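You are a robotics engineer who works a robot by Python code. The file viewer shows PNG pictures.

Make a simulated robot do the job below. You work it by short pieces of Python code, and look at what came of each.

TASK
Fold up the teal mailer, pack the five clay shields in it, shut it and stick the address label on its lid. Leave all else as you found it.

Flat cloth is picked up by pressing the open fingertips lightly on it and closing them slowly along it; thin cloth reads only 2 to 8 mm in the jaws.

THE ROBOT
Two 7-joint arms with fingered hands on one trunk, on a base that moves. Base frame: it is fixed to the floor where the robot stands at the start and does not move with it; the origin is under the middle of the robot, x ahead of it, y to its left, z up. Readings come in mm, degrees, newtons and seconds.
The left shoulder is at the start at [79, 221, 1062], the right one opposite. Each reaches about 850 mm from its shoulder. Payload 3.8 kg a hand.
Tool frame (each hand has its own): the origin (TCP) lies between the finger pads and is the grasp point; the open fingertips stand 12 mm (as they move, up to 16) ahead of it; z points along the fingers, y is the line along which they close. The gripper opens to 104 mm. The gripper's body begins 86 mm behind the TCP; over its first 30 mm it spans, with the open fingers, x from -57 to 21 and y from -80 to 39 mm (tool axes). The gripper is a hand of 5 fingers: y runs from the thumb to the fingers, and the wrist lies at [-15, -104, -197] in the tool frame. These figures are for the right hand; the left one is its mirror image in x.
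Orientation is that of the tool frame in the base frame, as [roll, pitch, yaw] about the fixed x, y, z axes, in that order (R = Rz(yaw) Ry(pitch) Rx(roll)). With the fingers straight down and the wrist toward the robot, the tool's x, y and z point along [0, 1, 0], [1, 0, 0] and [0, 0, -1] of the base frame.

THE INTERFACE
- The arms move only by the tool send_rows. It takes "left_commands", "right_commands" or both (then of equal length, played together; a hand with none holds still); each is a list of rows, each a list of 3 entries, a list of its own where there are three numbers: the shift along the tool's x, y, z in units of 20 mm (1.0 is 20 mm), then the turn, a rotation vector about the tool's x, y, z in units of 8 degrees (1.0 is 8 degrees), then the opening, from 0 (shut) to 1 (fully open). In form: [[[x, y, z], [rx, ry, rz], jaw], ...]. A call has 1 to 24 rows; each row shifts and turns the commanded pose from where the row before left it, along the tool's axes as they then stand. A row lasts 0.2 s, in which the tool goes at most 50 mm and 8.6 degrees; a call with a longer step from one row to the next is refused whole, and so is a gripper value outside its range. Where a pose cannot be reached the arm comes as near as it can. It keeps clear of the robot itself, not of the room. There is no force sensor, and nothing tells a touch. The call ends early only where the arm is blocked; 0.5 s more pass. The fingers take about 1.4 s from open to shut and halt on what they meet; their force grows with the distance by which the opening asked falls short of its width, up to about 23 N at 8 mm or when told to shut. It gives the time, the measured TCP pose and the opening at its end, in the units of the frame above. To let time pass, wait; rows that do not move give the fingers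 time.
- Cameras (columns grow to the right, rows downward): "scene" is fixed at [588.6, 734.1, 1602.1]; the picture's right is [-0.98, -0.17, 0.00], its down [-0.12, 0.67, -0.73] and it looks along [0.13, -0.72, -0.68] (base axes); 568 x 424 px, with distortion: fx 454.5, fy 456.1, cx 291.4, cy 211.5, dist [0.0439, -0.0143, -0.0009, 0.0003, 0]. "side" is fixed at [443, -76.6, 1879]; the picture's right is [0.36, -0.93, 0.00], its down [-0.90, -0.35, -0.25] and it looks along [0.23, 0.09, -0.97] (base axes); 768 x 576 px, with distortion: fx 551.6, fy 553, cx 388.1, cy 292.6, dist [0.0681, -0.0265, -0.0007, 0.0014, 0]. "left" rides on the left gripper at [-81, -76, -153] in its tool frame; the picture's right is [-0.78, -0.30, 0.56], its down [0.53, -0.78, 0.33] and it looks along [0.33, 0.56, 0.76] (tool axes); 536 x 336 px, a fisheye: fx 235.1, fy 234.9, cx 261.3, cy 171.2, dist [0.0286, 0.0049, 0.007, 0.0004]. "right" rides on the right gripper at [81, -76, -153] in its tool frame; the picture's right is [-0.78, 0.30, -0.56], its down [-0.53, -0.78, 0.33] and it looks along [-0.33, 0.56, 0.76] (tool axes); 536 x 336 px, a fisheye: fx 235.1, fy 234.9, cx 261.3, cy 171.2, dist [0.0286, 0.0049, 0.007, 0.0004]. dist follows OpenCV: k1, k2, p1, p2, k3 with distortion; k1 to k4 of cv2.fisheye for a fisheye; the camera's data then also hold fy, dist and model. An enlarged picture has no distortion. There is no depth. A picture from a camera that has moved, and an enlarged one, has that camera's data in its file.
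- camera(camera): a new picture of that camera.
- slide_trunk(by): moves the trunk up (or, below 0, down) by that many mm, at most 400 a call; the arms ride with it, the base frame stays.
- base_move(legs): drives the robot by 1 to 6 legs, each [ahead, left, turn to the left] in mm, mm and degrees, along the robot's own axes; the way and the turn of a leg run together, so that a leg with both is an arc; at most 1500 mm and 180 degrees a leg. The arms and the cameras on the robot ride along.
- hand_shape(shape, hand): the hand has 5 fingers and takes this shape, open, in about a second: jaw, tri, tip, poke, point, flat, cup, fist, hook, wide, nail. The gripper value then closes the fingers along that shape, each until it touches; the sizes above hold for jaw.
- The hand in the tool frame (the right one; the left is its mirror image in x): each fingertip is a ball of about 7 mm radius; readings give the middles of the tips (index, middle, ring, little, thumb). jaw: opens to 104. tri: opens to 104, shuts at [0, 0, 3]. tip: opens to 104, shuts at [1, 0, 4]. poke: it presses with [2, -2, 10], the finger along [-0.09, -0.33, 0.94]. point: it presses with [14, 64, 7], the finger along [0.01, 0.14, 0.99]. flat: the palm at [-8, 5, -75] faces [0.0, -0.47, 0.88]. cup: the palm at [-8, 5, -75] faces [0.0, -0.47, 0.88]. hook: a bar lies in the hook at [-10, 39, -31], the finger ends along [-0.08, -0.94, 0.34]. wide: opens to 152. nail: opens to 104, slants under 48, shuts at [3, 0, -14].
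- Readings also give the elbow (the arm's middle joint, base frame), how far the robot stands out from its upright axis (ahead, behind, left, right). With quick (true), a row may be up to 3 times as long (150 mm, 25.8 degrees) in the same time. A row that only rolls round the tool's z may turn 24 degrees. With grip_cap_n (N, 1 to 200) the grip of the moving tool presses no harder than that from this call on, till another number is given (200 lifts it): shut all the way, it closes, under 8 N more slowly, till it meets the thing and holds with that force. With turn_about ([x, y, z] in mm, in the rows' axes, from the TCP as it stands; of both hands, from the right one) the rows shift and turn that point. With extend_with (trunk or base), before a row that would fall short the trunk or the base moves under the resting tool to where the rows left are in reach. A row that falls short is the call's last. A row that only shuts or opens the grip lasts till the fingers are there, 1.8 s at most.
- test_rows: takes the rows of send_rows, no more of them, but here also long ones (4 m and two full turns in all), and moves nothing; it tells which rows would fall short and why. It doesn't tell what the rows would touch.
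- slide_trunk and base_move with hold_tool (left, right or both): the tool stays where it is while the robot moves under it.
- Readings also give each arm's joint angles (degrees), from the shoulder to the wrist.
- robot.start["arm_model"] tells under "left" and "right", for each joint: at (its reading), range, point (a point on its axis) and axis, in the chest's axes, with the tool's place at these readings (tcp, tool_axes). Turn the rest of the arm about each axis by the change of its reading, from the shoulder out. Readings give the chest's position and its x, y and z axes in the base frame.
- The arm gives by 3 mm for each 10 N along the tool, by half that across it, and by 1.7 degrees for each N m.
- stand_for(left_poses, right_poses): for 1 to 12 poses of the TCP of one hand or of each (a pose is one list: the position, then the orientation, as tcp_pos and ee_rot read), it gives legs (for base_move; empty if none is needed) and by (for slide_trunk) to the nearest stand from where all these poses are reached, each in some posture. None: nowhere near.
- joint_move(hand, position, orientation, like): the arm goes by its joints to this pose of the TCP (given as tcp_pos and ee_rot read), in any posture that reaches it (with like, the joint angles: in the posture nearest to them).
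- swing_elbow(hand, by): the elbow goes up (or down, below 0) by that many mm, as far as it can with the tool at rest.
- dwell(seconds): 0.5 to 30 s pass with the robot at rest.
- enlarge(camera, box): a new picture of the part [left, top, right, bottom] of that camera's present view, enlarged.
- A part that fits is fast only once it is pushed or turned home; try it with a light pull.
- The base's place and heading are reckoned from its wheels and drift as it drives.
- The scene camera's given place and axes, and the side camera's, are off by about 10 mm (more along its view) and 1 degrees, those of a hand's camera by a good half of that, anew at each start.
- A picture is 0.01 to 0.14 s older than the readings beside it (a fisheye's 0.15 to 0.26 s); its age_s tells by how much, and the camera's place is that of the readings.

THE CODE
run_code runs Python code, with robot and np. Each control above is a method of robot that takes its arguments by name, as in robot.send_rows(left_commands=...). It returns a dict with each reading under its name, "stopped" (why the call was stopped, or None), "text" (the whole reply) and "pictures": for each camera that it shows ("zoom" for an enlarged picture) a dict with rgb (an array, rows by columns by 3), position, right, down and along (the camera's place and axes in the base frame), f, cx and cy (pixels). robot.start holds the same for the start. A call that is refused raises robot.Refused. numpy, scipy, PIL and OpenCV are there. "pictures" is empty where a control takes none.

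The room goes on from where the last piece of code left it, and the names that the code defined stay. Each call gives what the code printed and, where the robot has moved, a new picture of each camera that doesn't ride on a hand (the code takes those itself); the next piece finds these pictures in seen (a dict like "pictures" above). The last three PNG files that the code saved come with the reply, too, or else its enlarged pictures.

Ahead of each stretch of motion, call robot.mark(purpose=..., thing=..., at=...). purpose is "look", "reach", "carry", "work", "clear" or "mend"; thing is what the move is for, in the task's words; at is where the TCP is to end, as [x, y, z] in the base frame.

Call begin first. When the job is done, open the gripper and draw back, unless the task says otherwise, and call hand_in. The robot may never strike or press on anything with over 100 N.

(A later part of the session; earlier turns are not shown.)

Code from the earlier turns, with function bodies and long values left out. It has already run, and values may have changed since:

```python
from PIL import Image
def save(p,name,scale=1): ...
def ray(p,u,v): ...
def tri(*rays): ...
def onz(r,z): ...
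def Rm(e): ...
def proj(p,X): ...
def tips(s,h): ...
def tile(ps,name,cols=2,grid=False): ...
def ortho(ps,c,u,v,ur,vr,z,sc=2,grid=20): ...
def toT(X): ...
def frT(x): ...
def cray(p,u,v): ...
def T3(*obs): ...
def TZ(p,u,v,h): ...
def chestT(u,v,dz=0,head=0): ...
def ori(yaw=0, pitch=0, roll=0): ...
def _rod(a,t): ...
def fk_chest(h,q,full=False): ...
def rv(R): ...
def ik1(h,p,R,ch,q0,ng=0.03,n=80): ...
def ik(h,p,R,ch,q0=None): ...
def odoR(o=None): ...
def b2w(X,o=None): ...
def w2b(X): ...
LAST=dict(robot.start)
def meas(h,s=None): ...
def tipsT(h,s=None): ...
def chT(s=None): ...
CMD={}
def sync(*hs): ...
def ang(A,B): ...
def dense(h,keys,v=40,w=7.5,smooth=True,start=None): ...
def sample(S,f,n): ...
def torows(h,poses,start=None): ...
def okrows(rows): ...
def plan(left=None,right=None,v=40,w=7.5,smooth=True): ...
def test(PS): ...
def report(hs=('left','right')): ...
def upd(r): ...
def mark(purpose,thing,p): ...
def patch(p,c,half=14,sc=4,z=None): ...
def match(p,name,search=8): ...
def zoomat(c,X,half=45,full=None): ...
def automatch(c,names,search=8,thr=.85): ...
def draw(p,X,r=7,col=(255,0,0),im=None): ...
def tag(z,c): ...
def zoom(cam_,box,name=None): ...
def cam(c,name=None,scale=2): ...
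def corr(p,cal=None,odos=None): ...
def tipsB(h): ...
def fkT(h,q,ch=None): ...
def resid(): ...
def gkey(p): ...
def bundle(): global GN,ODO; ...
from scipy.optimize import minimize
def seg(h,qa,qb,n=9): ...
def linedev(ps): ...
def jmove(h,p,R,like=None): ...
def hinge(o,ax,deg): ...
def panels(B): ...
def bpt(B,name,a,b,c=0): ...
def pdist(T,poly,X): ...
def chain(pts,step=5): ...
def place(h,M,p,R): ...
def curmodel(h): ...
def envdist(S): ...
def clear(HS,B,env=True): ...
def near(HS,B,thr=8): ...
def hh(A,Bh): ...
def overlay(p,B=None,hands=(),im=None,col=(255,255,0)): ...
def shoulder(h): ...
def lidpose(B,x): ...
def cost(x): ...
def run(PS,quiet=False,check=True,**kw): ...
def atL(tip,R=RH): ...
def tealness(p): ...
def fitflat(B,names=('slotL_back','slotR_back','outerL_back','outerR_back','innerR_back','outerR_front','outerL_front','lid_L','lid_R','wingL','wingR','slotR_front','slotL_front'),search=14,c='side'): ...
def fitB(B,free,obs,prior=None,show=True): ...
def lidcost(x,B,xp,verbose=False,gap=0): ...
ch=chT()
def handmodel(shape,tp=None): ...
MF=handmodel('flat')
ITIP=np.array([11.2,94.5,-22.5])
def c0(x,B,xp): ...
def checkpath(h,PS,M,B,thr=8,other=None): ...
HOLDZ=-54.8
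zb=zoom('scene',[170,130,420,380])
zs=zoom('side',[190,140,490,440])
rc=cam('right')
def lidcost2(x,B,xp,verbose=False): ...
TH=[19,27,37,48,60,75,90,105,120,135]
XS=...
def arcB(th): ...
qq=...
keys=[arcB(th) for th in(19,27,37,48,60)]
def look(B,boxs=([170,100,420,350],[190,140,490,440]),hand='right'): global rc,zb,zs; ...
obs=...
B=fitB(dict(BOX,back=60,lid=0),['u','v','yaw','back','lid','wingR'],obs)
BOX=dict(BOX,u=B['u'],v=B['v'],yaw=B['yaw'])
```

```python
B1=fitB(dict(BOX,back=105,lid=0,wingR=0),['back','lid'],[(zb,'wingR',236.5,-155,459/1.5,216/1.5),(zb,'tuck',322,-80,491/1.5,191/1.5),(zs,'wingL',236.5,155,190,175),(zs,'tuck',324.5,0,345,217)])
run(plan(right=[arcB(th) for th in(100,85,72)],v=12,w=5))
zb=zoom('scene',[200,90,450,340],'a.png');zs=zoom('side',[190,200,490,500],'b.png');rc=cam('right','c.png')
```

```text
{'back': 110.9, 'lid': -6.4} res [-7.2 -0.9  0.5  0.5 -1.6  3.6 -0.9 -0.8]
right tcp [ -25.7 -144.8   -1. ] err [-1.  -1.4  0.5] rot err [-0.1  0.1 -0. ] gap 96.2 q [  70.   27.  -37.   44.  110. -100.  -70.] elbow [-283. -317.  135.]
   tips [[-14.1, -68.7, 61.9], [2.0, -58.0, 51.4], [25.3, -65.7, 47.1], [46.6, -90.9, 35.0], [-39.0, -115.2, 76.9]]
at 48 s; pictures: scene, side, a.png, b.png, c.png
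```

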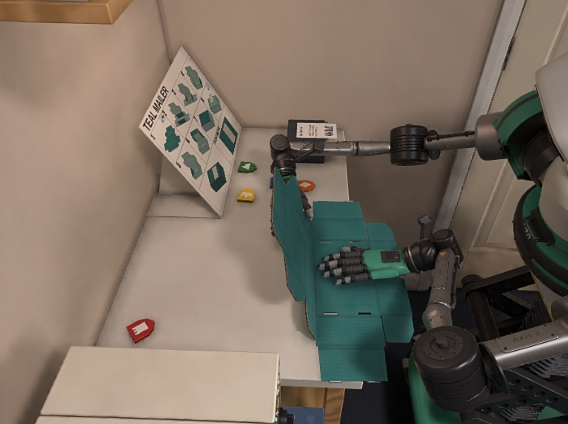

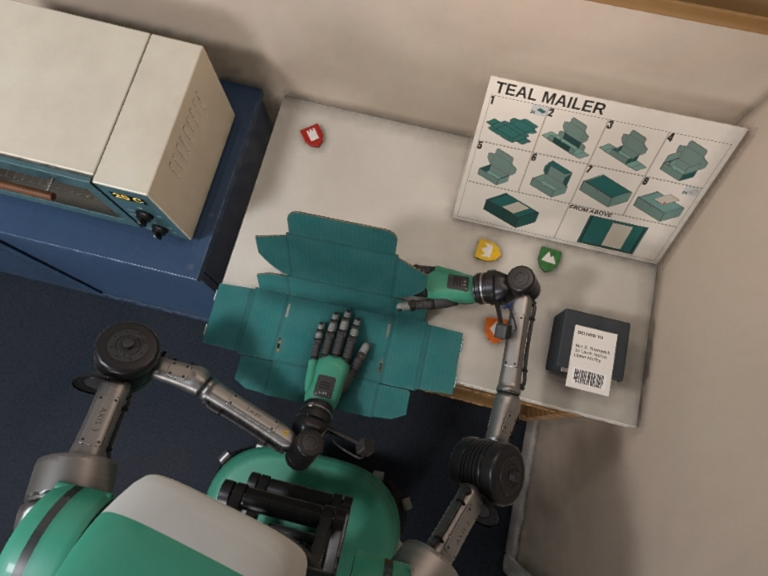

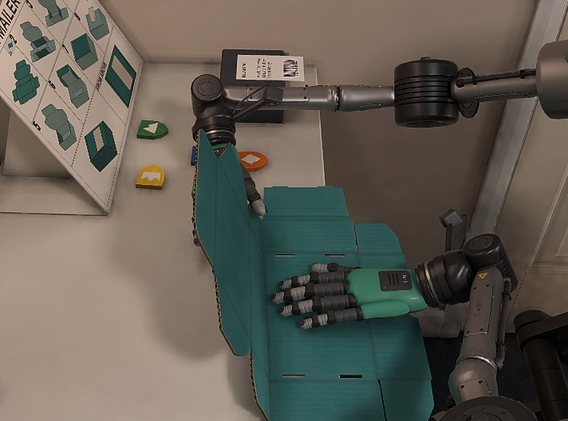

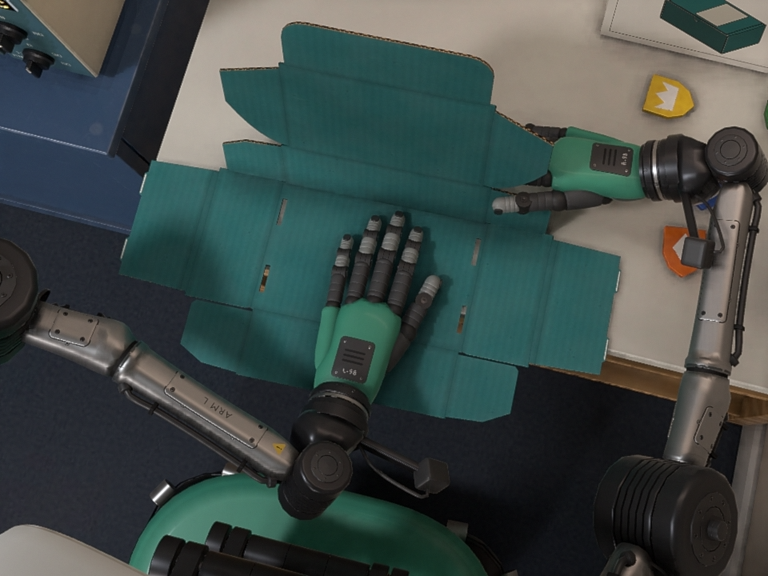

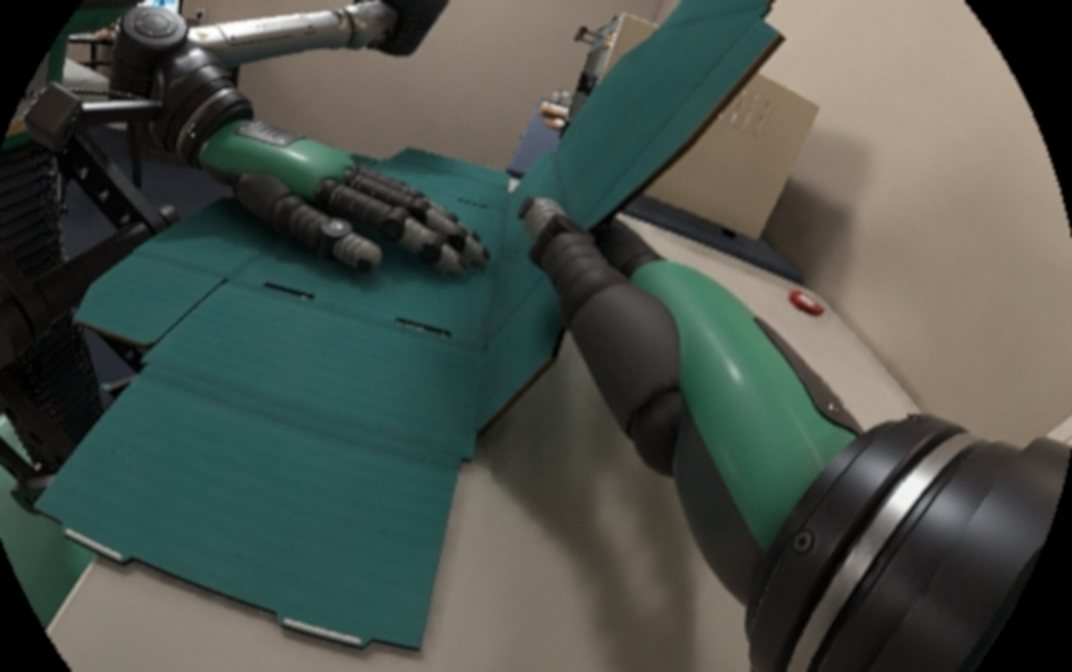

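```python
obs=[(zs,'base',35,-102,476,252),(zs,'base',-35,-102,462,319),(zs,'base',35,102,283,211),(zs,'base',-35,102,264,278),(zs,'inR',61,-247.5,620,257),(zs,'inR',-61,-247.5,601,374),(zs,'inL',61,247.5,152,160),(zs,'inL',-61,247.5,119,273),(zs,'wingL',236.5,155,220,69),(zs,'ebL',115.5,168,223,143),(zs,'lid',263.5,97.5,279,64),(zs,'lid',263.5,-97.5,495,107),(zs,'wingR',236.5,-155,553,143),(rc,'inR',61,-247.5,420/2,648/2),(rc,'wingR',236.5,-155,782/2,37/2),(zb,'wingL',236.5,155,222,330),(zb,'wingL',192,155,235,355)]
B=fitB(dict(BOX,back=72,lid=0),['u','v','yaw','back','lid','wingR'],obs)
BOX=dict(BOX,u=B['u'],v=B['v'],yaw=B['yaw'])
print(near(place('right',MF,*meas('right')),B,8),LAST['right_fingertips'])
run(plan(right=[arcB(th) for th in(60,50)],v=12,w=5))
zb=zoom('scene',[200,90,450,340],'a.png');zs=zoom('side',[190,200,490,500],'b.png');rc=cam('right','c.png')
```

```text
{'u': -114.5, 'v': 1.9, 'yaw': 2.2, 'back': 70.7, 'lid': 0.9, 'wingR': 6.2} res [-0.1 -0.4 -0.1 -0.3 -1.   0.7  1.  -0.3  0.3 -1.3 -1.4  0.1  0.4 -0.1
 -0.   0.6 -0.4  1.1 -0.8 -0.1 -0.1 -0.2  0.2  0.1  1.   0.1 -1.2  0.2
  0.2 -0.3 -0.7  0.2 -0.3 -0.4]
{'index/lid': -1.0, 'index/wingR': -1.0, 'index/back': -0.7, 'index/ebR': 3.1} [[10.0, 96.0, -23.8], [-9.3, 103.4, -16.3], [-32.2, 97.7, -24.4], [-55.4, 72.7, -32.8], [40.6, 56.9, -47.2]]
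right tcp [  -9.7 -145.4  -14.5] err [-1.6  0.3  0.1] rot err [-0.  -0.2  0.2] gap 0.0 q [ 72.  25. -37.  36. 110. -98. -74.] elbow [-276. -303.  139.]
   tips [[4.4, -72.6, 50.4], [23.2, -62.0, 40.4], [46.0, -71.0, 35.9], [65.4, -95.5, 24.6], [-21.5, -117.2, 64.1]]
at 48 s; pictures: scene, side, a.png, b.png, c.png
```

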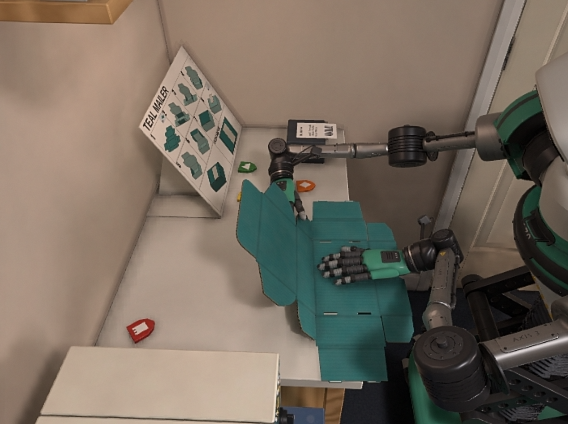

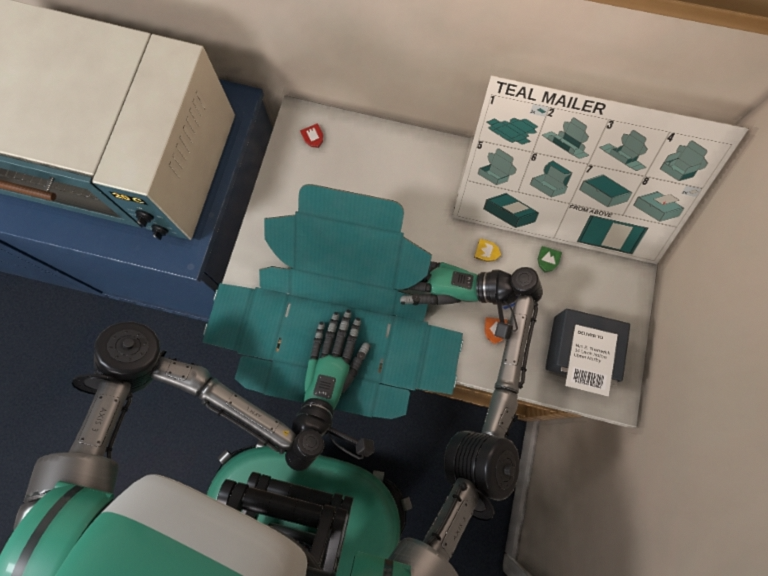

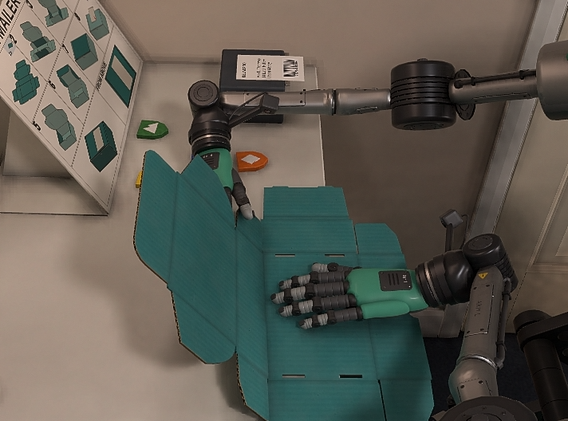

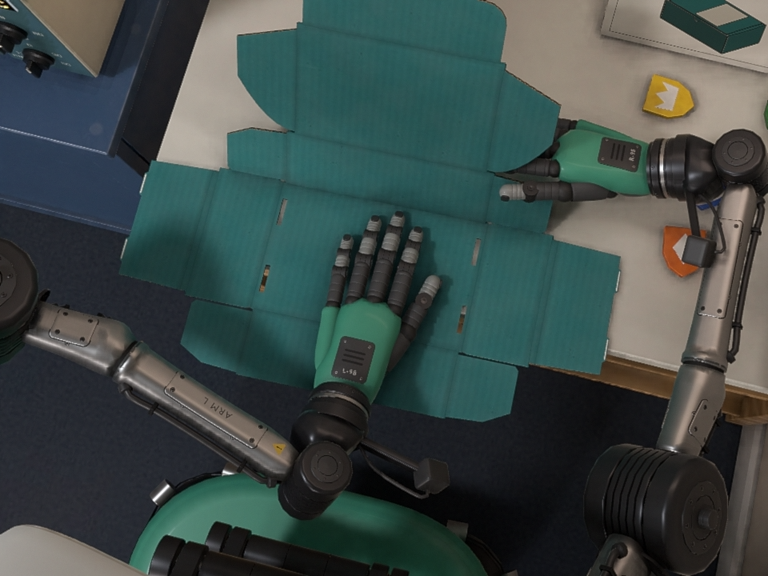

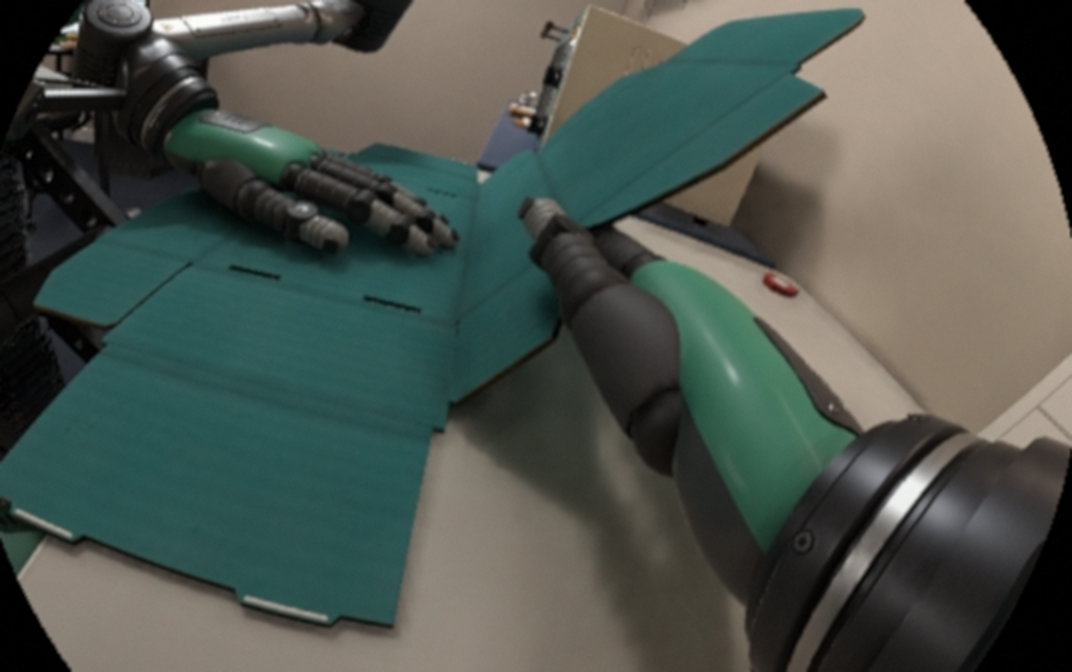

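```python
obs=[(zs,'wingL',236.5,155,237,35),(zs,'ebL',115.5,168,228,133),(zs,'lid',263.5,97.5,297,23),(zs,'lid',263.5,-97.5,506,65),(zs,'wingR',236.5,-155,559,104),(rc,'wingR',236.5,-155,825/2,93/2),(zb,'wingL',236.5,155,180,341),(zb,'wingL',192,155,204,363),(zb,'wingR',236.5,-155,197,155)]
B=fitB(dict(BOX,back=52,lid=0),['back','lid','wingR'],obs)
print(near(place('right',MF,*meas('right')),B,8),LAST['right_fingertips'])
A=zoomat('right',frT(tipsT('right')[0]),40);save(A,'a.png')
```

```text
{'back': 53.1, 'lid': 2.6, 'wingR': 9.5} res [ 0.1  0.3 -0.9 -0.5  0.2  0.  -0.5 -0.6  1.2  1.9  0.1  1.3  0.1  2.4
  0.6  1.   0.5 -1.1]
{'index/lid': -0.4, 'index/wingR': -0.4, 'index/back': 1.0, 'index/ebR': 2.7, 'thumb/ebR': 6.6} [[11.8, 95.0, -23.4], [-9.3, 103.4, -16.3], [-32.2, 97.7, -24.4], [-54.6, 74.8, -33.0], [40.6, 56.9, -47.2]]
at 48 s; pictures: a.png
```

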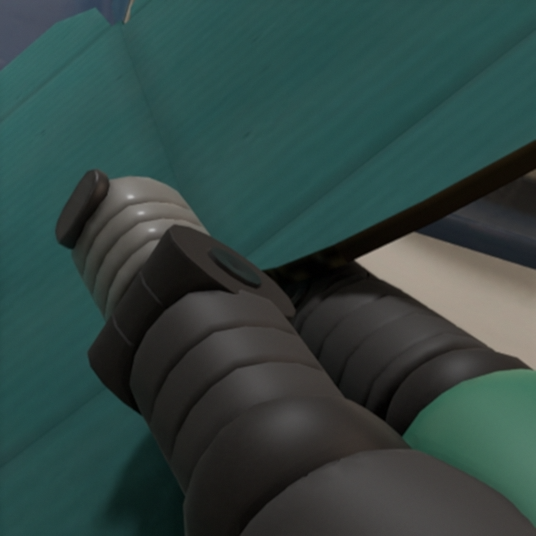

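```python
run(plan(right=[arcB(th) for th in(40,28)],v=12,w=5))
zb=zoom('scene',[170,100,420,350],'a.png');zs=zoom('side',[190,160,490,460],'b.png');rc=cam('right','c.png')
```

```text
right tcp [  14.3 -160.6  -31. ] err [-1.2  0.2  0.8] rot err [-0.2  0.   0.3] gap 0.0 q [ 72.  26. -37.  37. 106. -92. -80.] elbow [-276. -308.  139.]
   tips [[23.7, -81.6, 30.9], [43.6, -74.8, 22.2], [66.3, -85.2, 21.8], [84.5, -112.9, 14.9], [-7.0, -126.0, 42.9]]
at 50 s; pictures: scene, side, a.png, b.png, c.png
```

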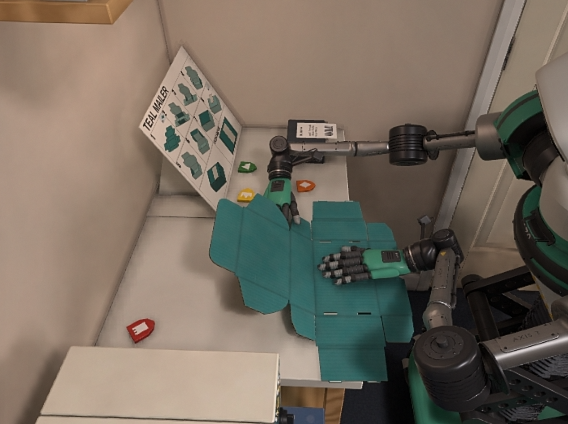

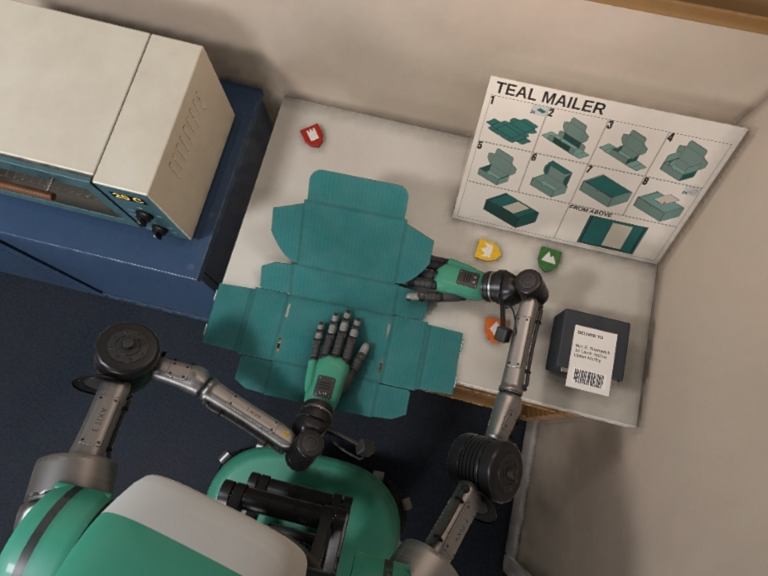

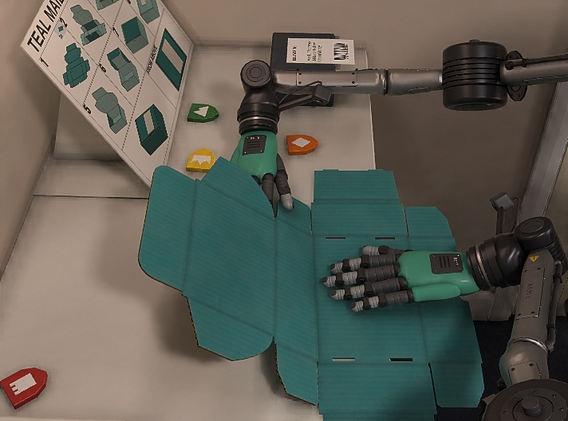

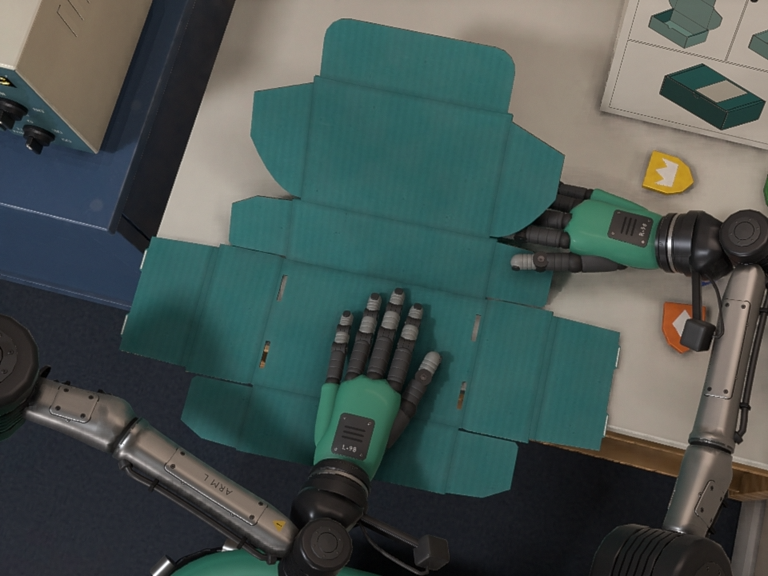

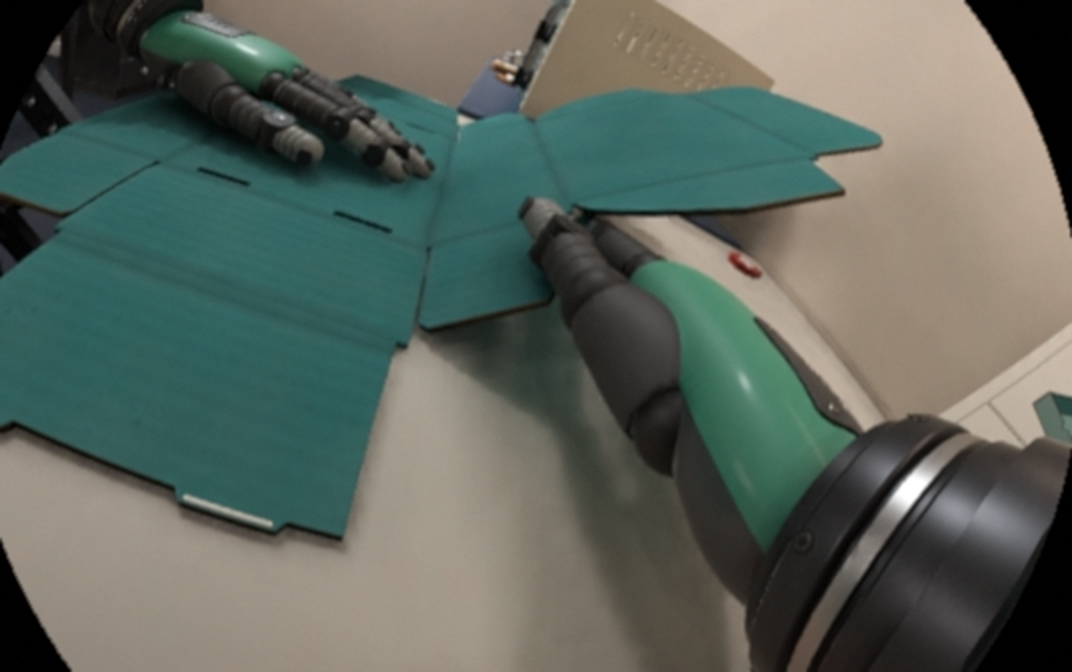

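```python
obs=[(zs,'wingL',236.5,155,254,91),(zs,'ebL',115.5,168,232,203),(zs,'lid',263.5,97.5,315,76),(zs,'lid',263.5,-97.5,513,115),(zs,'wingR',236.5,-155,564,154),(rc,'wingR',236.5,-155,844/2,190/2),(rc,'lid',263.5,-97.5,815/2,157/2),(rc,'ebR',74,-168,430/2,330/2),(zb,'wingL',236.5,155,198,344),(zb,'wingL',192,155,231,360),(zb,'wingR',236.5,-155,222,157),(zb,'lid',263.5,97.5,182,293),(zb,'ebL',115.5,168,286,392)]
B=fitB(dict(BOX,back=35,lid=0),['back','lid','wingR'],obs)
print(near(place('right',MF,*meas('right')),B,8),LAST['right_fingertips'])
A=zoomat('right',frT(tipsT('right')[0]),40);save(A,'a.png');report()
```

```text
{'back': 37.1, 'lid': 1.3, 'wingR': 10.2} res [-0.2  0.5 -0.2 -0.4 -1.1  0.2 -0.8  0.3  0.2  2.4  0.4  0.3  1.7  2.6
  0.  -4.4  1.2  1.5  1.3  0.3 -0.9 -2.5  1.5  1.3  0.   2.6]
{'thumb/ebR': 0.6, 'index/wingR': 4.4, 'index/ebR': 5.5, 'index/back': 6.3, 'little/table': 7.0, 'index/lid': 7.3} [[11.5, 97.4, -23.3], [-9.3, 103.4, -16.3], [-32.2, 97.7, -24.4], [-53.6, 73.0, -33.3], [40.6, 56.9, -47.2]]
left tcp [-153.   -25.8  -52.2] err [1.  1.2 6.6] rot err [-0.2 -2.9  0.6] gap 0.0 q [  84.   16. -108.  119.    5. -101.  109.] elbow [-251.  300.  158.]
   tips [[-74.4, -37.0, 9.3], [-64.0, -14.3, 7.2], [-74.1, 7.6, 6.8], [-99.4, 29.8, 10.3], [-119.1, -64.7, 14.1]]
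right tcp [  14.3 -160.6  -31. ] err [-1.2  0.2  0.8] rot err [-0.2  0.   0.3] gap 0.0 q [ 72.  26. -37.  37. 106. -92. -80.] elbow [-276. -308.  139.]
   tips [[23.7, -81.6, 30.9], [43.6, -74.8, 22.2], [66.3, -85.2, 21.8], [84.5, -112.9, 14.9], [-7.0, -126.0, 42.9]]
at 50 s; pictures: a.png
```

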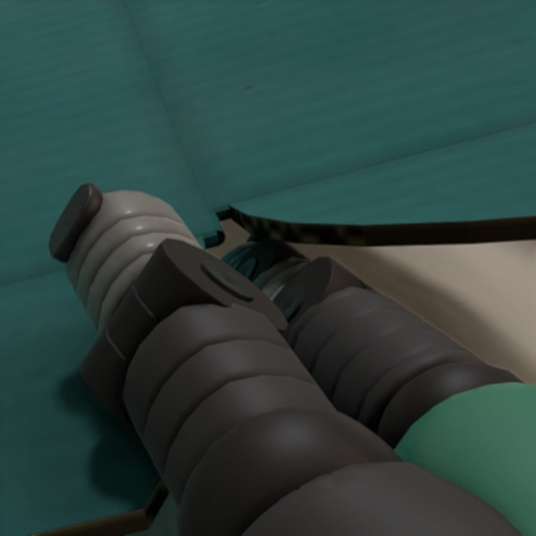

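```python
TH=[19,27,37,48,60,75,90,105,120,135,150,165]
XS=np.vstack([XS[:8],[124,-84,8.5,104,17,7],[124,-84,8.5,102,13,6],[124,-82,8.5,98,9,6],[124,-80,8.5,95,5,6]])
ph2=np.array([-186,-27,HOLDZ-3])
HL2=place('left',MF,ph2+[1,0,5],ori(0,23.5))
print(np.round(HL2['middle'][-1]))
for th in(105,120,135,150,155):
    Bq=dict(BOX,back=th,lid=0,wingR=9);HR=place('right',MF,*arcB(th));qq,e,pts,mg=ik('right',*arcB(th),ch,qq)
    print(th,near(HR,Bq,7),{k:v for k,v in near(HL2,Bq,12).items() if 'base' not in k and 'table' not in k and 'front' not in k},np.round(qq),int(hh(HR,HL2)))
```

```text
[-96. -16.   7.   8.]
105 {'thumb/wingR': -2.7, 'index/back': -0.0, 'index/lid': 3.5, 'thumb/ebR': 4.1, 'index/wingR': 6.2, 'index/ebR': 6.6} {} [ 75.  34. -51.  52. 116. -98. -82.] 72
120 {'thumb/wingR': -2.6, 'index/back': 0.0, 'index/lid': 4.2, 'thumb/ebR': 6.9} {} [ 75.  37. -54.  59. 116. -96. -83.] 61
135 {'index/back': 0.0, 'thumb/wingR': 1.7, 'index/lid': 4.2} {} [ 73.  43. -54.  69. 115. -92. -78.] 51
150 {'index/back': 0.0, 'index/lid': 4.2, 'middle/back': 6.7} {'middle/back': 11.1} [ 70.  48. -54.  78. 112. -87. -72.] 38
155 {'index/back': 0.0, 'index/lid': 4.2, 'middle/back': 4.8} {'middle/back': 7.0, 'middle/lid': 8.5, 'ring/back': 9.0, 'ring/lid': 10.5} [ 70.  49. -54.  81. 111. -86. -70.] 34
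at 50 s; pictures: none, as the robot has not moved
```

```python
mark('work','teal mailer',ph2)
run(plan(left=[(CMD['left'][0]+[-2,0,17],None,None,10),(ph2+[2,0,16],None),(ph2,None,None,6)]))
mark('work','teal mailer',arcB(152)[0])
run(plan(right=[arcB(th) for th in(37,48,60,75,90,105,120,135,152)],v=14,w=5))
upd(robot.dwell(seconds=5));report()
zb=zoom('scene',[220,120,470,370],'a.png');zs=zoom('side',[180,220,480,520],'b.png');rc=cam('right','c.png')
```

```text
left tcp [-188.4  -26.9  -52.4] err [-2.4  0.1  5.4] rot err [-0.2 -1.5  0. ] gap 0.0 q [  83.   15. -109.  123.    4. -106.  110.] elbow [-254.  292.  150.]
   tips [[-109.3, -38.0, 9.1], [-98.0, -16.6, 7.9], [-106.3, 6.0, 8.3], [-132.8, 28.0, 8.8], [-153.3, -66.2, 13.0]]
right tcp [ -72.  -168.9   -1. ] err [ 0.1 -1.5  0.7] rot err [ 0.7  0.1 -0.4] gap 0.0 q [ 61.  42. -38.  79. 102. -94. -69.] elbow [-337. -382.  128.]
   tips [[-92.3, -75.4, 47.3], [-71.6, -67.7, 30.1], [-47.9, -72.5, 35.1], [-22.7, -94.7, 36.8], [-113.7, -125.7, 57.6]]
left tcp [-188.7  -26.6  -52.4] err [-2.7  0.4  5.4] rot err [ 0.  -2.1  0. ] gap 95.9 q [  83.   15. -110.  123.    4. -106.  110.] elbow [-253.  293.  152.]
   tips [[-110.4, -38.8, 13.2], [-98.5, -15.4, 8.2], [-108.2, 5.8, 7.7], [-133.7, 28.1, 9.5], [-154.2, -66.1, 13.3]]
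right tcp [ -72.4 -166.6    3.1] err [-0.3  0.8  4.8] rot err [ 1.5  0.  -0.2] gap 96.0 q [ 61.  42. -38.  79. 103. -94. -69.] elbow [-337. -382.  128.]
   tips [[-92.0, -78.4, 43.9], [-72.0, -65.9, 37.1], [-48.6, -70.7, 40.6], [-22.0, -93.1, 41.8], [-113.9, -124.0, 63.4]]
at 59 s; pictures: scene, side, a.png, b.png, c.png
```

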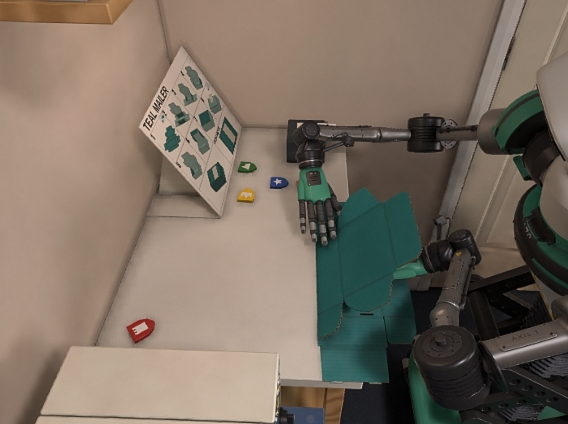

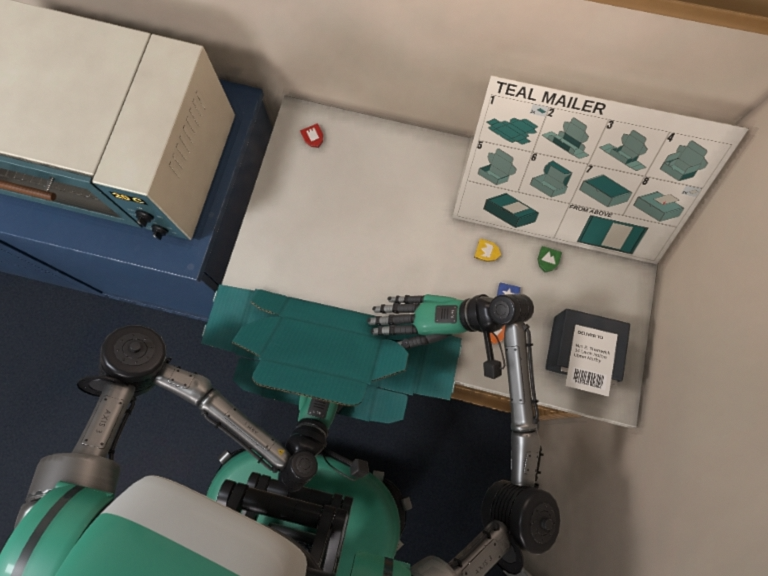

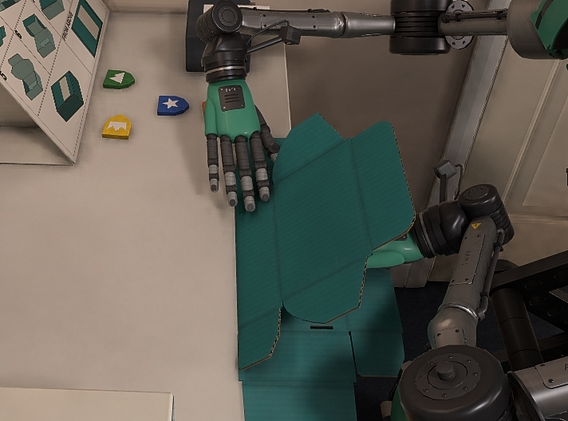

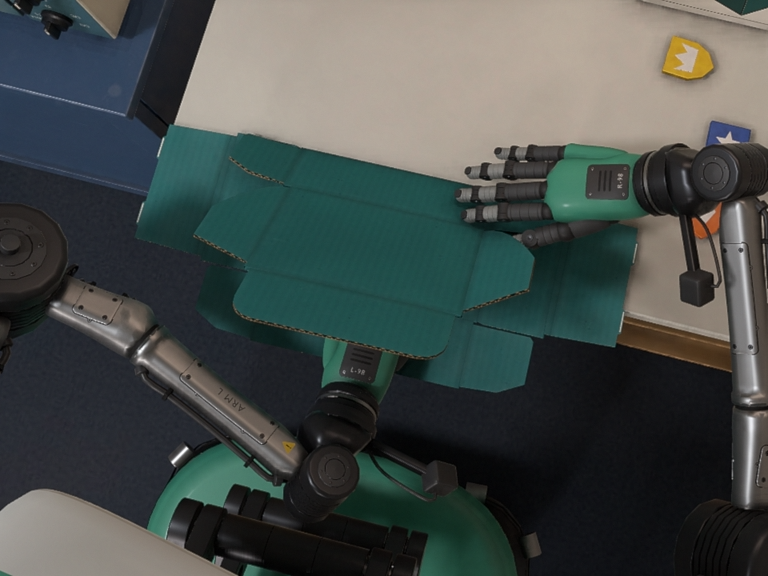

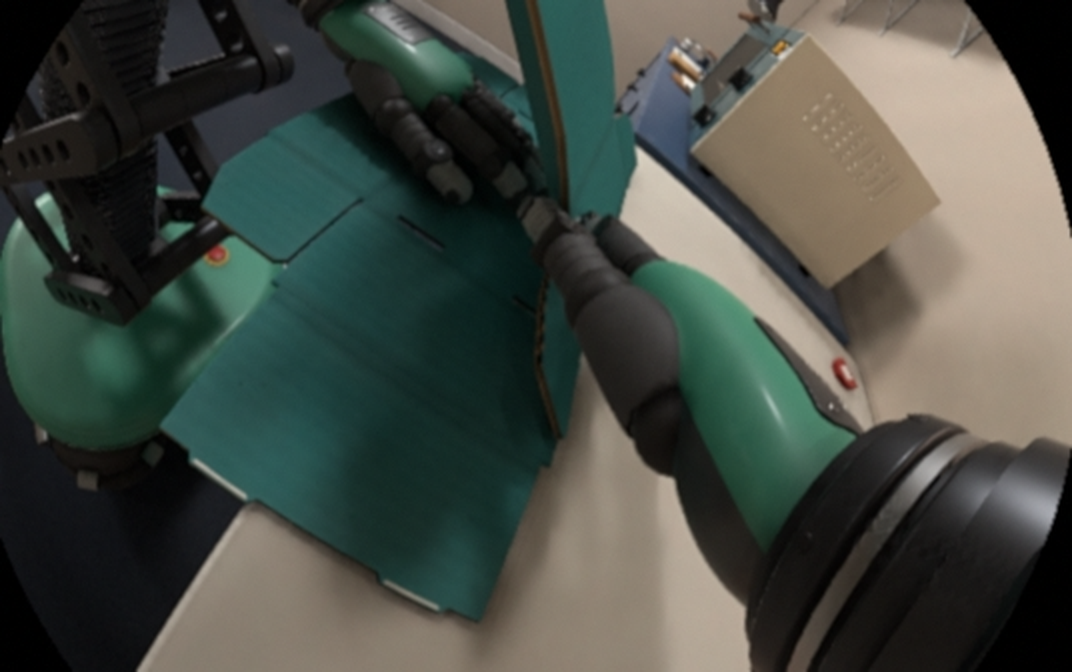

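```python
obs=[(zs,'wingL',236.5,155,194,236),(zs,'wingR',236.5,-155,529,290),(zs,'ebL',115.5,168,228,156),(zs,'inL',61,247.5,169,124),(zs,'inL',-61,247.5,136,237),(zs,'inR',61,-247.5,636,228),(zs,'inR',-61,-247.5,616,347),(zb,'wingR',236.5,-155,319,114),(zb,'wingL',236.5,155,360,308),(zb,'ebL',115.5,168,273,357),(zb,'base',-35,102,321,327),(rc,'inR',61,-247.5,482/2,620/2),(rc,'inR',-61,-247.5,161/2,428/2),(rc,'base',-35,-102,421/2,232/2)]
B=fitB(dict(BOX,back=138,lid=0,wingR=9),['u','v','yaw','tilt','back','lid','wingR'],obs,prior={'tilt':2,'lid':3})
print(near(place('right',MF,*meas('right')),B,8),near(place('left',MF,*meas('left')),B,14))
```

```text
{'u': -121.5, 'v': 2.4, 'yaw': 1.2, 'tilt': 0.9, 'back': 135.1, 'lid': 2.2, 'wingR': -24.9} res [ 0.1  0.3 -0.5  0.8  0.6  3.9  1.3  0.  -0.7  1.   2.3 -0.1 -0.8 -0.1
 -0.3 -2.  -0.6 -0.2 -2.1  1.9 -0.1  1.9  0.5 -0.   0.2 -0.6  0.1  0.5]
{'index/back': -6.0, 'thumb/wingR': 0.2, 'index/lid': 2.4, 'index/ebR': 4.8, 'index/wingR': 5.1, 'middle/back': 5.3} {'index/base': -4.6, 'middle/base': -3.6, 'little/base': -3.1, 'index/table': -2.1, 'ring/base': -1.7, 'little/table': -1.1, 'middle/table': -1.0, 'ring/table': 0.8, 'thumb/base': 2.1, 'thumb/front': 4.7, 'thumb/table': 8.6, 'little/front': 12.0}
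at 59 s; pictures: none, as the robot has not moved
```

```python
BOX=dict(BOX,u=-120,v=B['v'],yaw=B['yaw'])
run(plan(right=[arcB(th) for th in(135,120,105,90,75,60,50)],v=14,w=5))
zb=zoom('scene',[200,90,450,340],'a.png');zs=zoom('side',[190,180,490,480],'b.png');rc=cam('right','c.png')
```

```text
right tcp [ -14.3 -146.8  -14.2] err [0.6 0.3 0.4] rot err [ 0.2  0.3 -0.2] gap 0.2 q [ 71.  26. -36.  38. 109. -98. -73.] elbow [-281. -309.  134.]
   tips [[1.6, -74.3, 52.7], [22.5, -62.5, 44.3], [42.3, -73.0, 36.0], [61.0, -98.6, 24.3], [-24.1, -119.3, 65.0]]
at 62 s; pictures: scene, side, a.png, b.png, c.png
```

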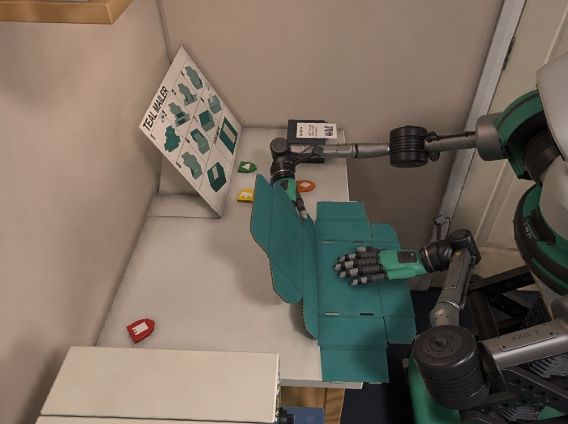

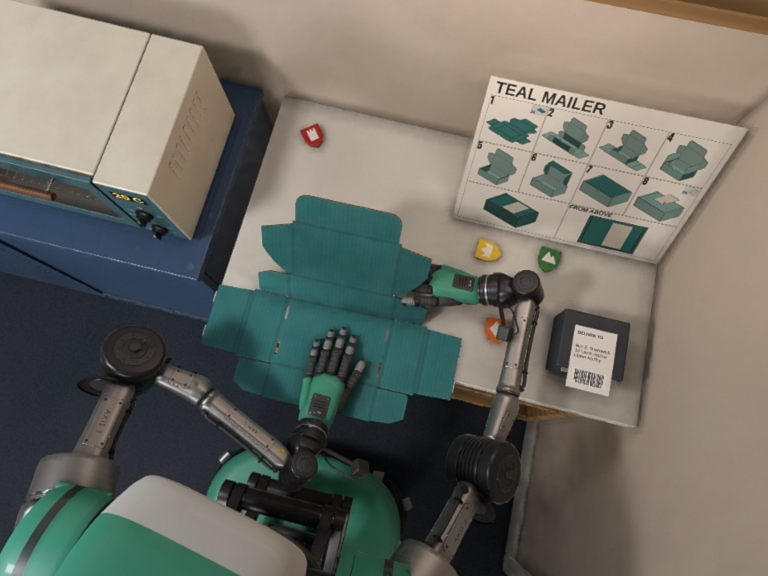

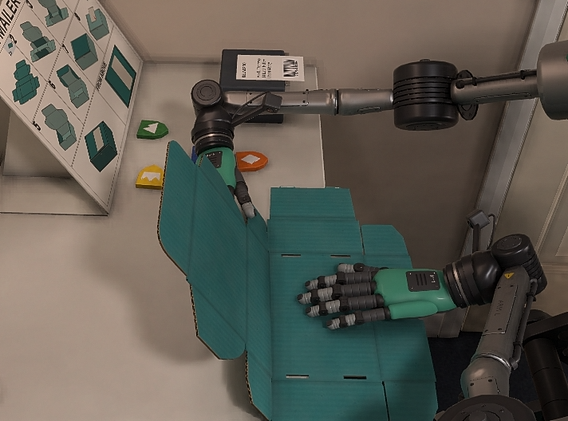

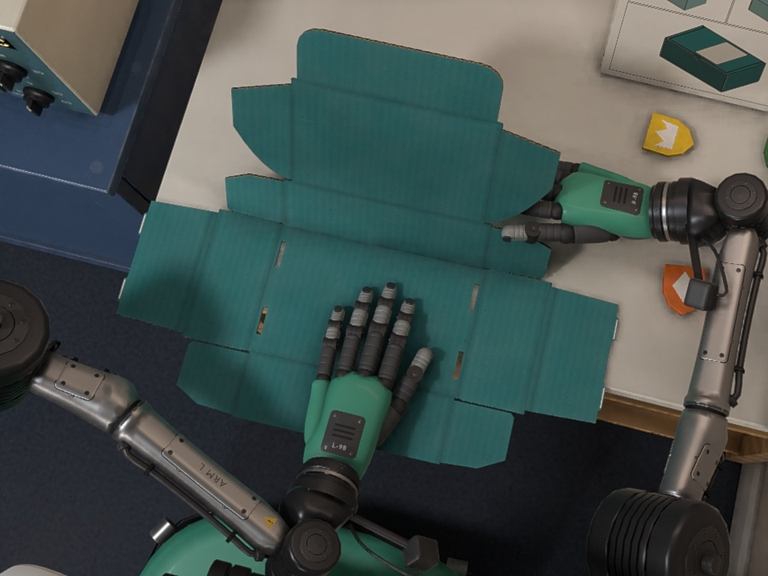

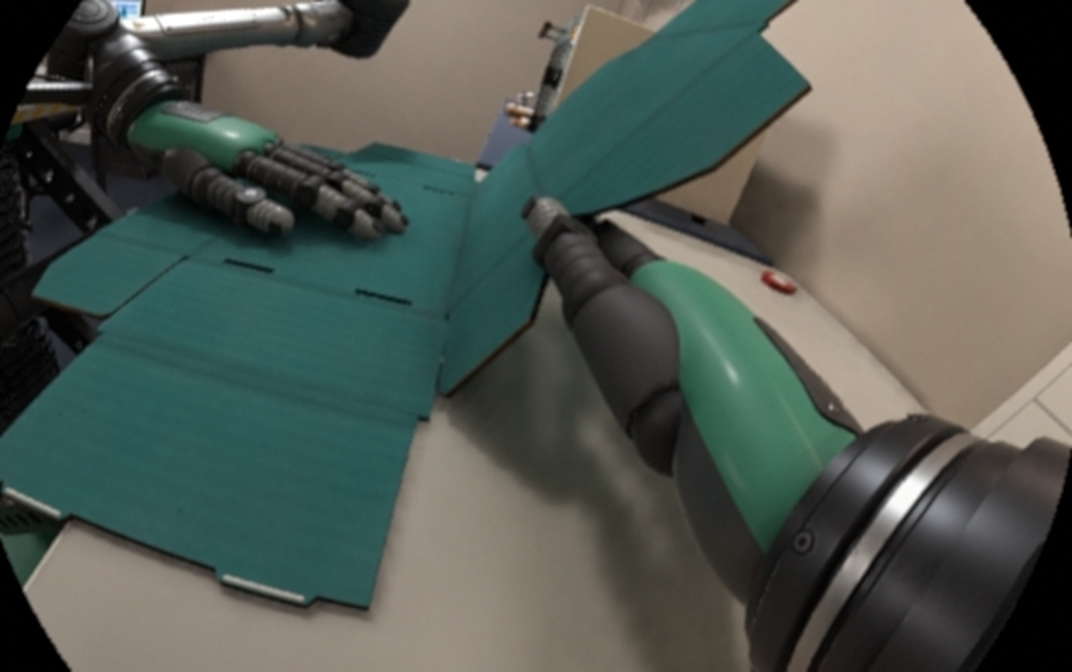

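```python
obs=[(zs,'base',35,-102,474,298),(zs,'base',-35,-102,458,365),(zs,'base',35,102,281,254),(zs,'base',-35,102,262,321),(zs,'inR',61,-247.5,617,303),(zs,'inR',-61,-247.5,596,423),(zs,'inL',61,247.5,151,201),(zs,'inL',-61,247.5,117,313),(zs,'wingL',236.5,155,231,88),(zs,'ebL',115.5,168,226,177),(zs,'lid',263.5,97.5,291,79),(zs,'lid',263.5,-97.5,503,123),(zs,'wingR',236.5,-155,560,152),(rc,'inR',61,-247.5,369/2,607/2),(rc,'wingR',236.5,-155,811/2,88/2),(rc,'wingR',192,-155,716/2,166/2),(rc,'ebR',115.5,-168,532/2,321/2),(zb,'wingL',236.5,155,197,333),(zb,'wingL',192,155,218,357)]
B=fitB(dict(BOX,back=60,lid=0),['u','v','yaw','back','lid','wingR'],obs)
BOX=dict(B)
print(near(place('right',MF,*meas('right')),B,10),LAST['right_fingertips'])
A=zoomat('right',frT(tipsT('right')[0]),40);save(A,'a.png')
```

```text
{'u': -121.2, 'v': 2.6, 'yaw': 1.2, 'back': 58.3, 'lid': 3.1, 'wingR': -7.9} res [-0.1 -0.6  0.7 -0.5 -0.4  0.5  0.5 -0.8  1.5  0.9 -0.3 -0.7  1.  -0.5
 -0.3  0.9  0.8  0.2 -0.7  0.3  0.6 -0.2 -0.6  1.   0.5  1.1  0.1 -1.3
  0.4 -0.4  0.4  0.8 -0.3 -0.8  0.1  4.2 -0.3  2.7]
{'thumb/ebR': -0.9, 'index/wingR': 3.9, 'thumb/wingR': 6.7, 'thumb/back': 10.0} [[11.8, 96.0, -25.1], [-10.6, 106.7, -19.6], [-32.2, 97.7, -24.4], [-54.2, 73.7, -33.3], [39.7, 56.9, -48.1]]
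at 62 s; pictures: a.png
```

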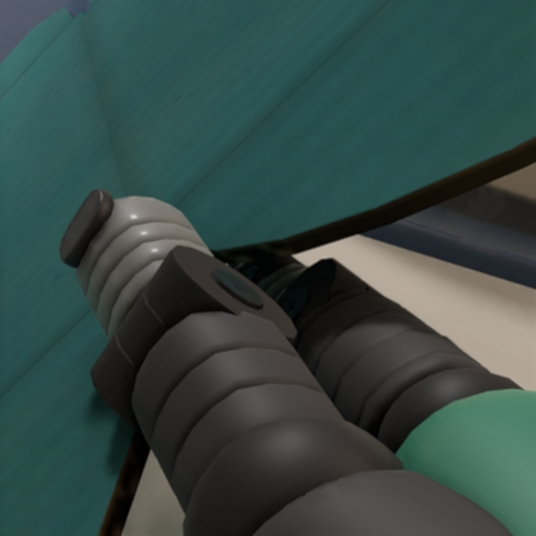

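```python
def deepcost(x,B,xp,dl,behind,verbose=False):
    p,R=lidpose(B,x);HS=place('right',MF,p,R);PN=panels(B);c=0
    T=PN['back'][0];loc=lambda S:(S[:,:3]-T[:3,3])@T[:3,:3]
    S=np.vstack([HS['index'][-8:],HS['middle'][-8:],HS['ring'][-8:]]);Lc=loc(S);pen=Lc[:,2]+S[:,3]+1
    w=np.exp((pen-pen.max())/2);w/=w.sum();cp=w@Lc
    c+=3*(pen.max()-dl)**2+.1*(cp[0]-124)**2+.1*max(0,-cp[1]-88)**2
    for k in('thumb','palm','wrist','cam','little'):
        for n in('lid','wingR','ebR','back','tuck','outR','inR'): c+=.5*max(0,6-(pdist(*PN[n],HS[k][:,:3])-HS[k][:,3]).min())**2
    if behind: c+=.5*max(0,(loc(HS['thumb'])[:,2]+HS['thumb'][:,3]).max()-behind)**2
    A=np.vstack(list(HS.values()));E=envdist(A)
    c+=1*max(0,5-np.vstack([HS[k] for k in('little','thumb','palm')])[:,2].min()+8)**2+sum(.5*max(0,12-E[n].min())**2 for n in('card','yellow','shields','disp'))
    wr=p+R@np.array([-15,-104,-197]);dd=np.linalg.norm(wr-shoulder('right'));c+=.05*max(0,dd-598)**2
    c+=.01*((x[3:]-xp[3:])**2).sum()+.002*((x[:2]-xp[:2])**2).sum()
    if verbose: return round(c),np.round(cp),round(dd),round((loc(HS['thumb'])[:,2]+HS['thumb'][:,3]).max()),{k:v for k,v in near(HS,B,6).items() if not k.startswith(('index','middle','ring')) or 'e' in k.split('/')[1][:1]}
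    return c
xp=np.array([128,-85,8,97,23,15.]);DP={}
for th,dl,bh in((75,2,0),(90,4,0),(105,5,8),(120,6,2),(135,8,1),(150,9,1),(163,10,1),(175,11,1)):
    B=dict(BOX,back=th,lid=0 if th<160 else 160-th,wingR=-8)
    o=minimize(deepcost,xp,args=(B,xp,dl,bh),method='Powell',options={'xtol':.1,'ftol':1e-4});xp=o.x
    p,R=lidpose(B,xp);DP[th]=(p,R);qq,e,pts,mg=ik('right',p,R,ch,qq)
    print(th,xp,deepcost(xp,B,xp,dl,bh,True),np.round(qq),np.round(e,1),np.round(p+R@ITIP))
```

```text
75 [118.4 -75.9   6.5  96.6  15.   20.2] (0, array([125., -88.,  -8.]), 598, 27, {'index/ebR': 1.0, 'thumb/ebR': 5.7}) [  80.   30.  -57.   43.  115. -100.  -74.] [0. 0.] [-33. -71.  49.]
90 [120.9 -76.2   4.5  96.4  15.1  20. ] (0, array([124., -82.,  -6.]), 581, 24, {'index/ebR': 2.6, 'thumb/wingR': 6.0}) [ 78.  35. -56.  53. 117. -98. -70.] [0. 0.] [-48. -72.  55.]
105 [123.1 -92.1   3.6 113.4  12.1   8.4] (6, array([124., -94.,  -5.]), 601, 10, {'index/ebR': 1.8, 'thumb/wingR': 4.4, 'thumb/ebR': 5.3}) [  87.   29.  -66.   42.  116. -105.  -93.] [0. 0.] [-64. -88.  56.]
120 [123.2 -89.6   2.6 122.9   9.    3.7] (1, array([123., -90.,  -3.]), 599, -1, {'index/ebR': 4.5, 'thumb/wingR': 5.3, 'thumb/ebR': 5.6}) [  90.   27.  -71.   43.  116. -105. -102.] [0. 0.] [-79. -86.  51.]
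135 [124.3 -88.2   0.5 123.    9.    3.7] (0, array([124., -88.,  -1.]), 586, -3, {'index/ebR': 4.2}) [  88.   31.  -71.   50.  117. -103.  -99.] [0. 0.] [-93. -85.  42.]
150 [125.9 -88.2  -0.5 122.9   9.    3.6] (0, array([124., -86.,  -1.]), 577, -6, {'index/ebR': 3.3}) [  85.   34.  -71.   55.  117. -101.  -98.] [0. 0.] [-104.  -85.   30.]
163 [129.3 -88.2  -1.3 122.9   9.2   3.2] (0, array([124., -81.,   0.]), 570, -7, {'index/ebR': 2.2}) [ 83.  36. -70.  59. 117. -99. -98.] [0. 0.] [-113.  -85.   18.]
175 [131.5 -88.2  -1.6 123.    5.6  -2. ] (0, array([124., -77.,   1.]), 549, -8, {'index/ebR': 1.5, 'little/back': 5.9, 'little/base': 5.9}) [ 80.  40. -68.  67. 113. -94. -99.] [0. 0.] [-118.  -86.    5.]
at 62 s; pictures: none, as the robot has not moved
```

```python
DX={}
for th in DP:
    p,R=DP[th];T=panels(BOX)['base'][0];DX[th]=((p-T[:3,3])@T[:3,:3],T[:3,:3].T@R)
def inbox(pR,B=None):
    T=panels(B or BOX)['base'][0];return T[:3,3]+T[:3,:3]@pR[0],T[:3,:3]@pR[1]
ph3=ph2+[22,0,-2]
mark('work','teal mailer',ph3)
run(plan(left=[(ph3,None,None,8)],right=[(CMD['right'][0]+[13,0,1],None,None,5)]))
BOX=fitflat(dict(BOX,u=-110),names=('slotL_back','slotR_back','outerR_back','innerR_back','innerR_front','outerR_front','outerL_front','slotR_front','slotL_front','outerL_back'))
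```

```text
left tcp [-166.9  -28.5  -52.9] err [-2.9 -1.5  6.9] rot err [ 0.  -2.6  0. ] gap 95.9 q [  84.   15. -109.  120.    5. -103.  109.] elbow [-251.  296.  159.]
   tips [[-88.5, -41.4, 7.9], [-76.9, -18.6, 7.9], [-87.4, 4.8, 7.9], [-112.5, 26.2, 9.5], [-133.1, -68.0, 13.1]]
right tcp [  -1.  -148.5  -13.2] err [ 0.9 -1.4  0.4] rot err [0.2 0.3 0.1] gap 0.2 q [  76.   22.  -37.   27.  108. -100.  -77.] elbow [-263. -288.  154.]
   tips [[14.2, -74.5, 54.2], [35.4, -64.0, 45.3], [55.3, -74.4, 37.0], [73.4, -99.9, 23.8], [-13.2, -121.2, 65.2]]
box [-103.8    3.3   -2.7] 7 rms 0.26
at 63 s; pictures: scene, side, 351_zoom.png, 352_zoom.png, 353_zoom.png
```

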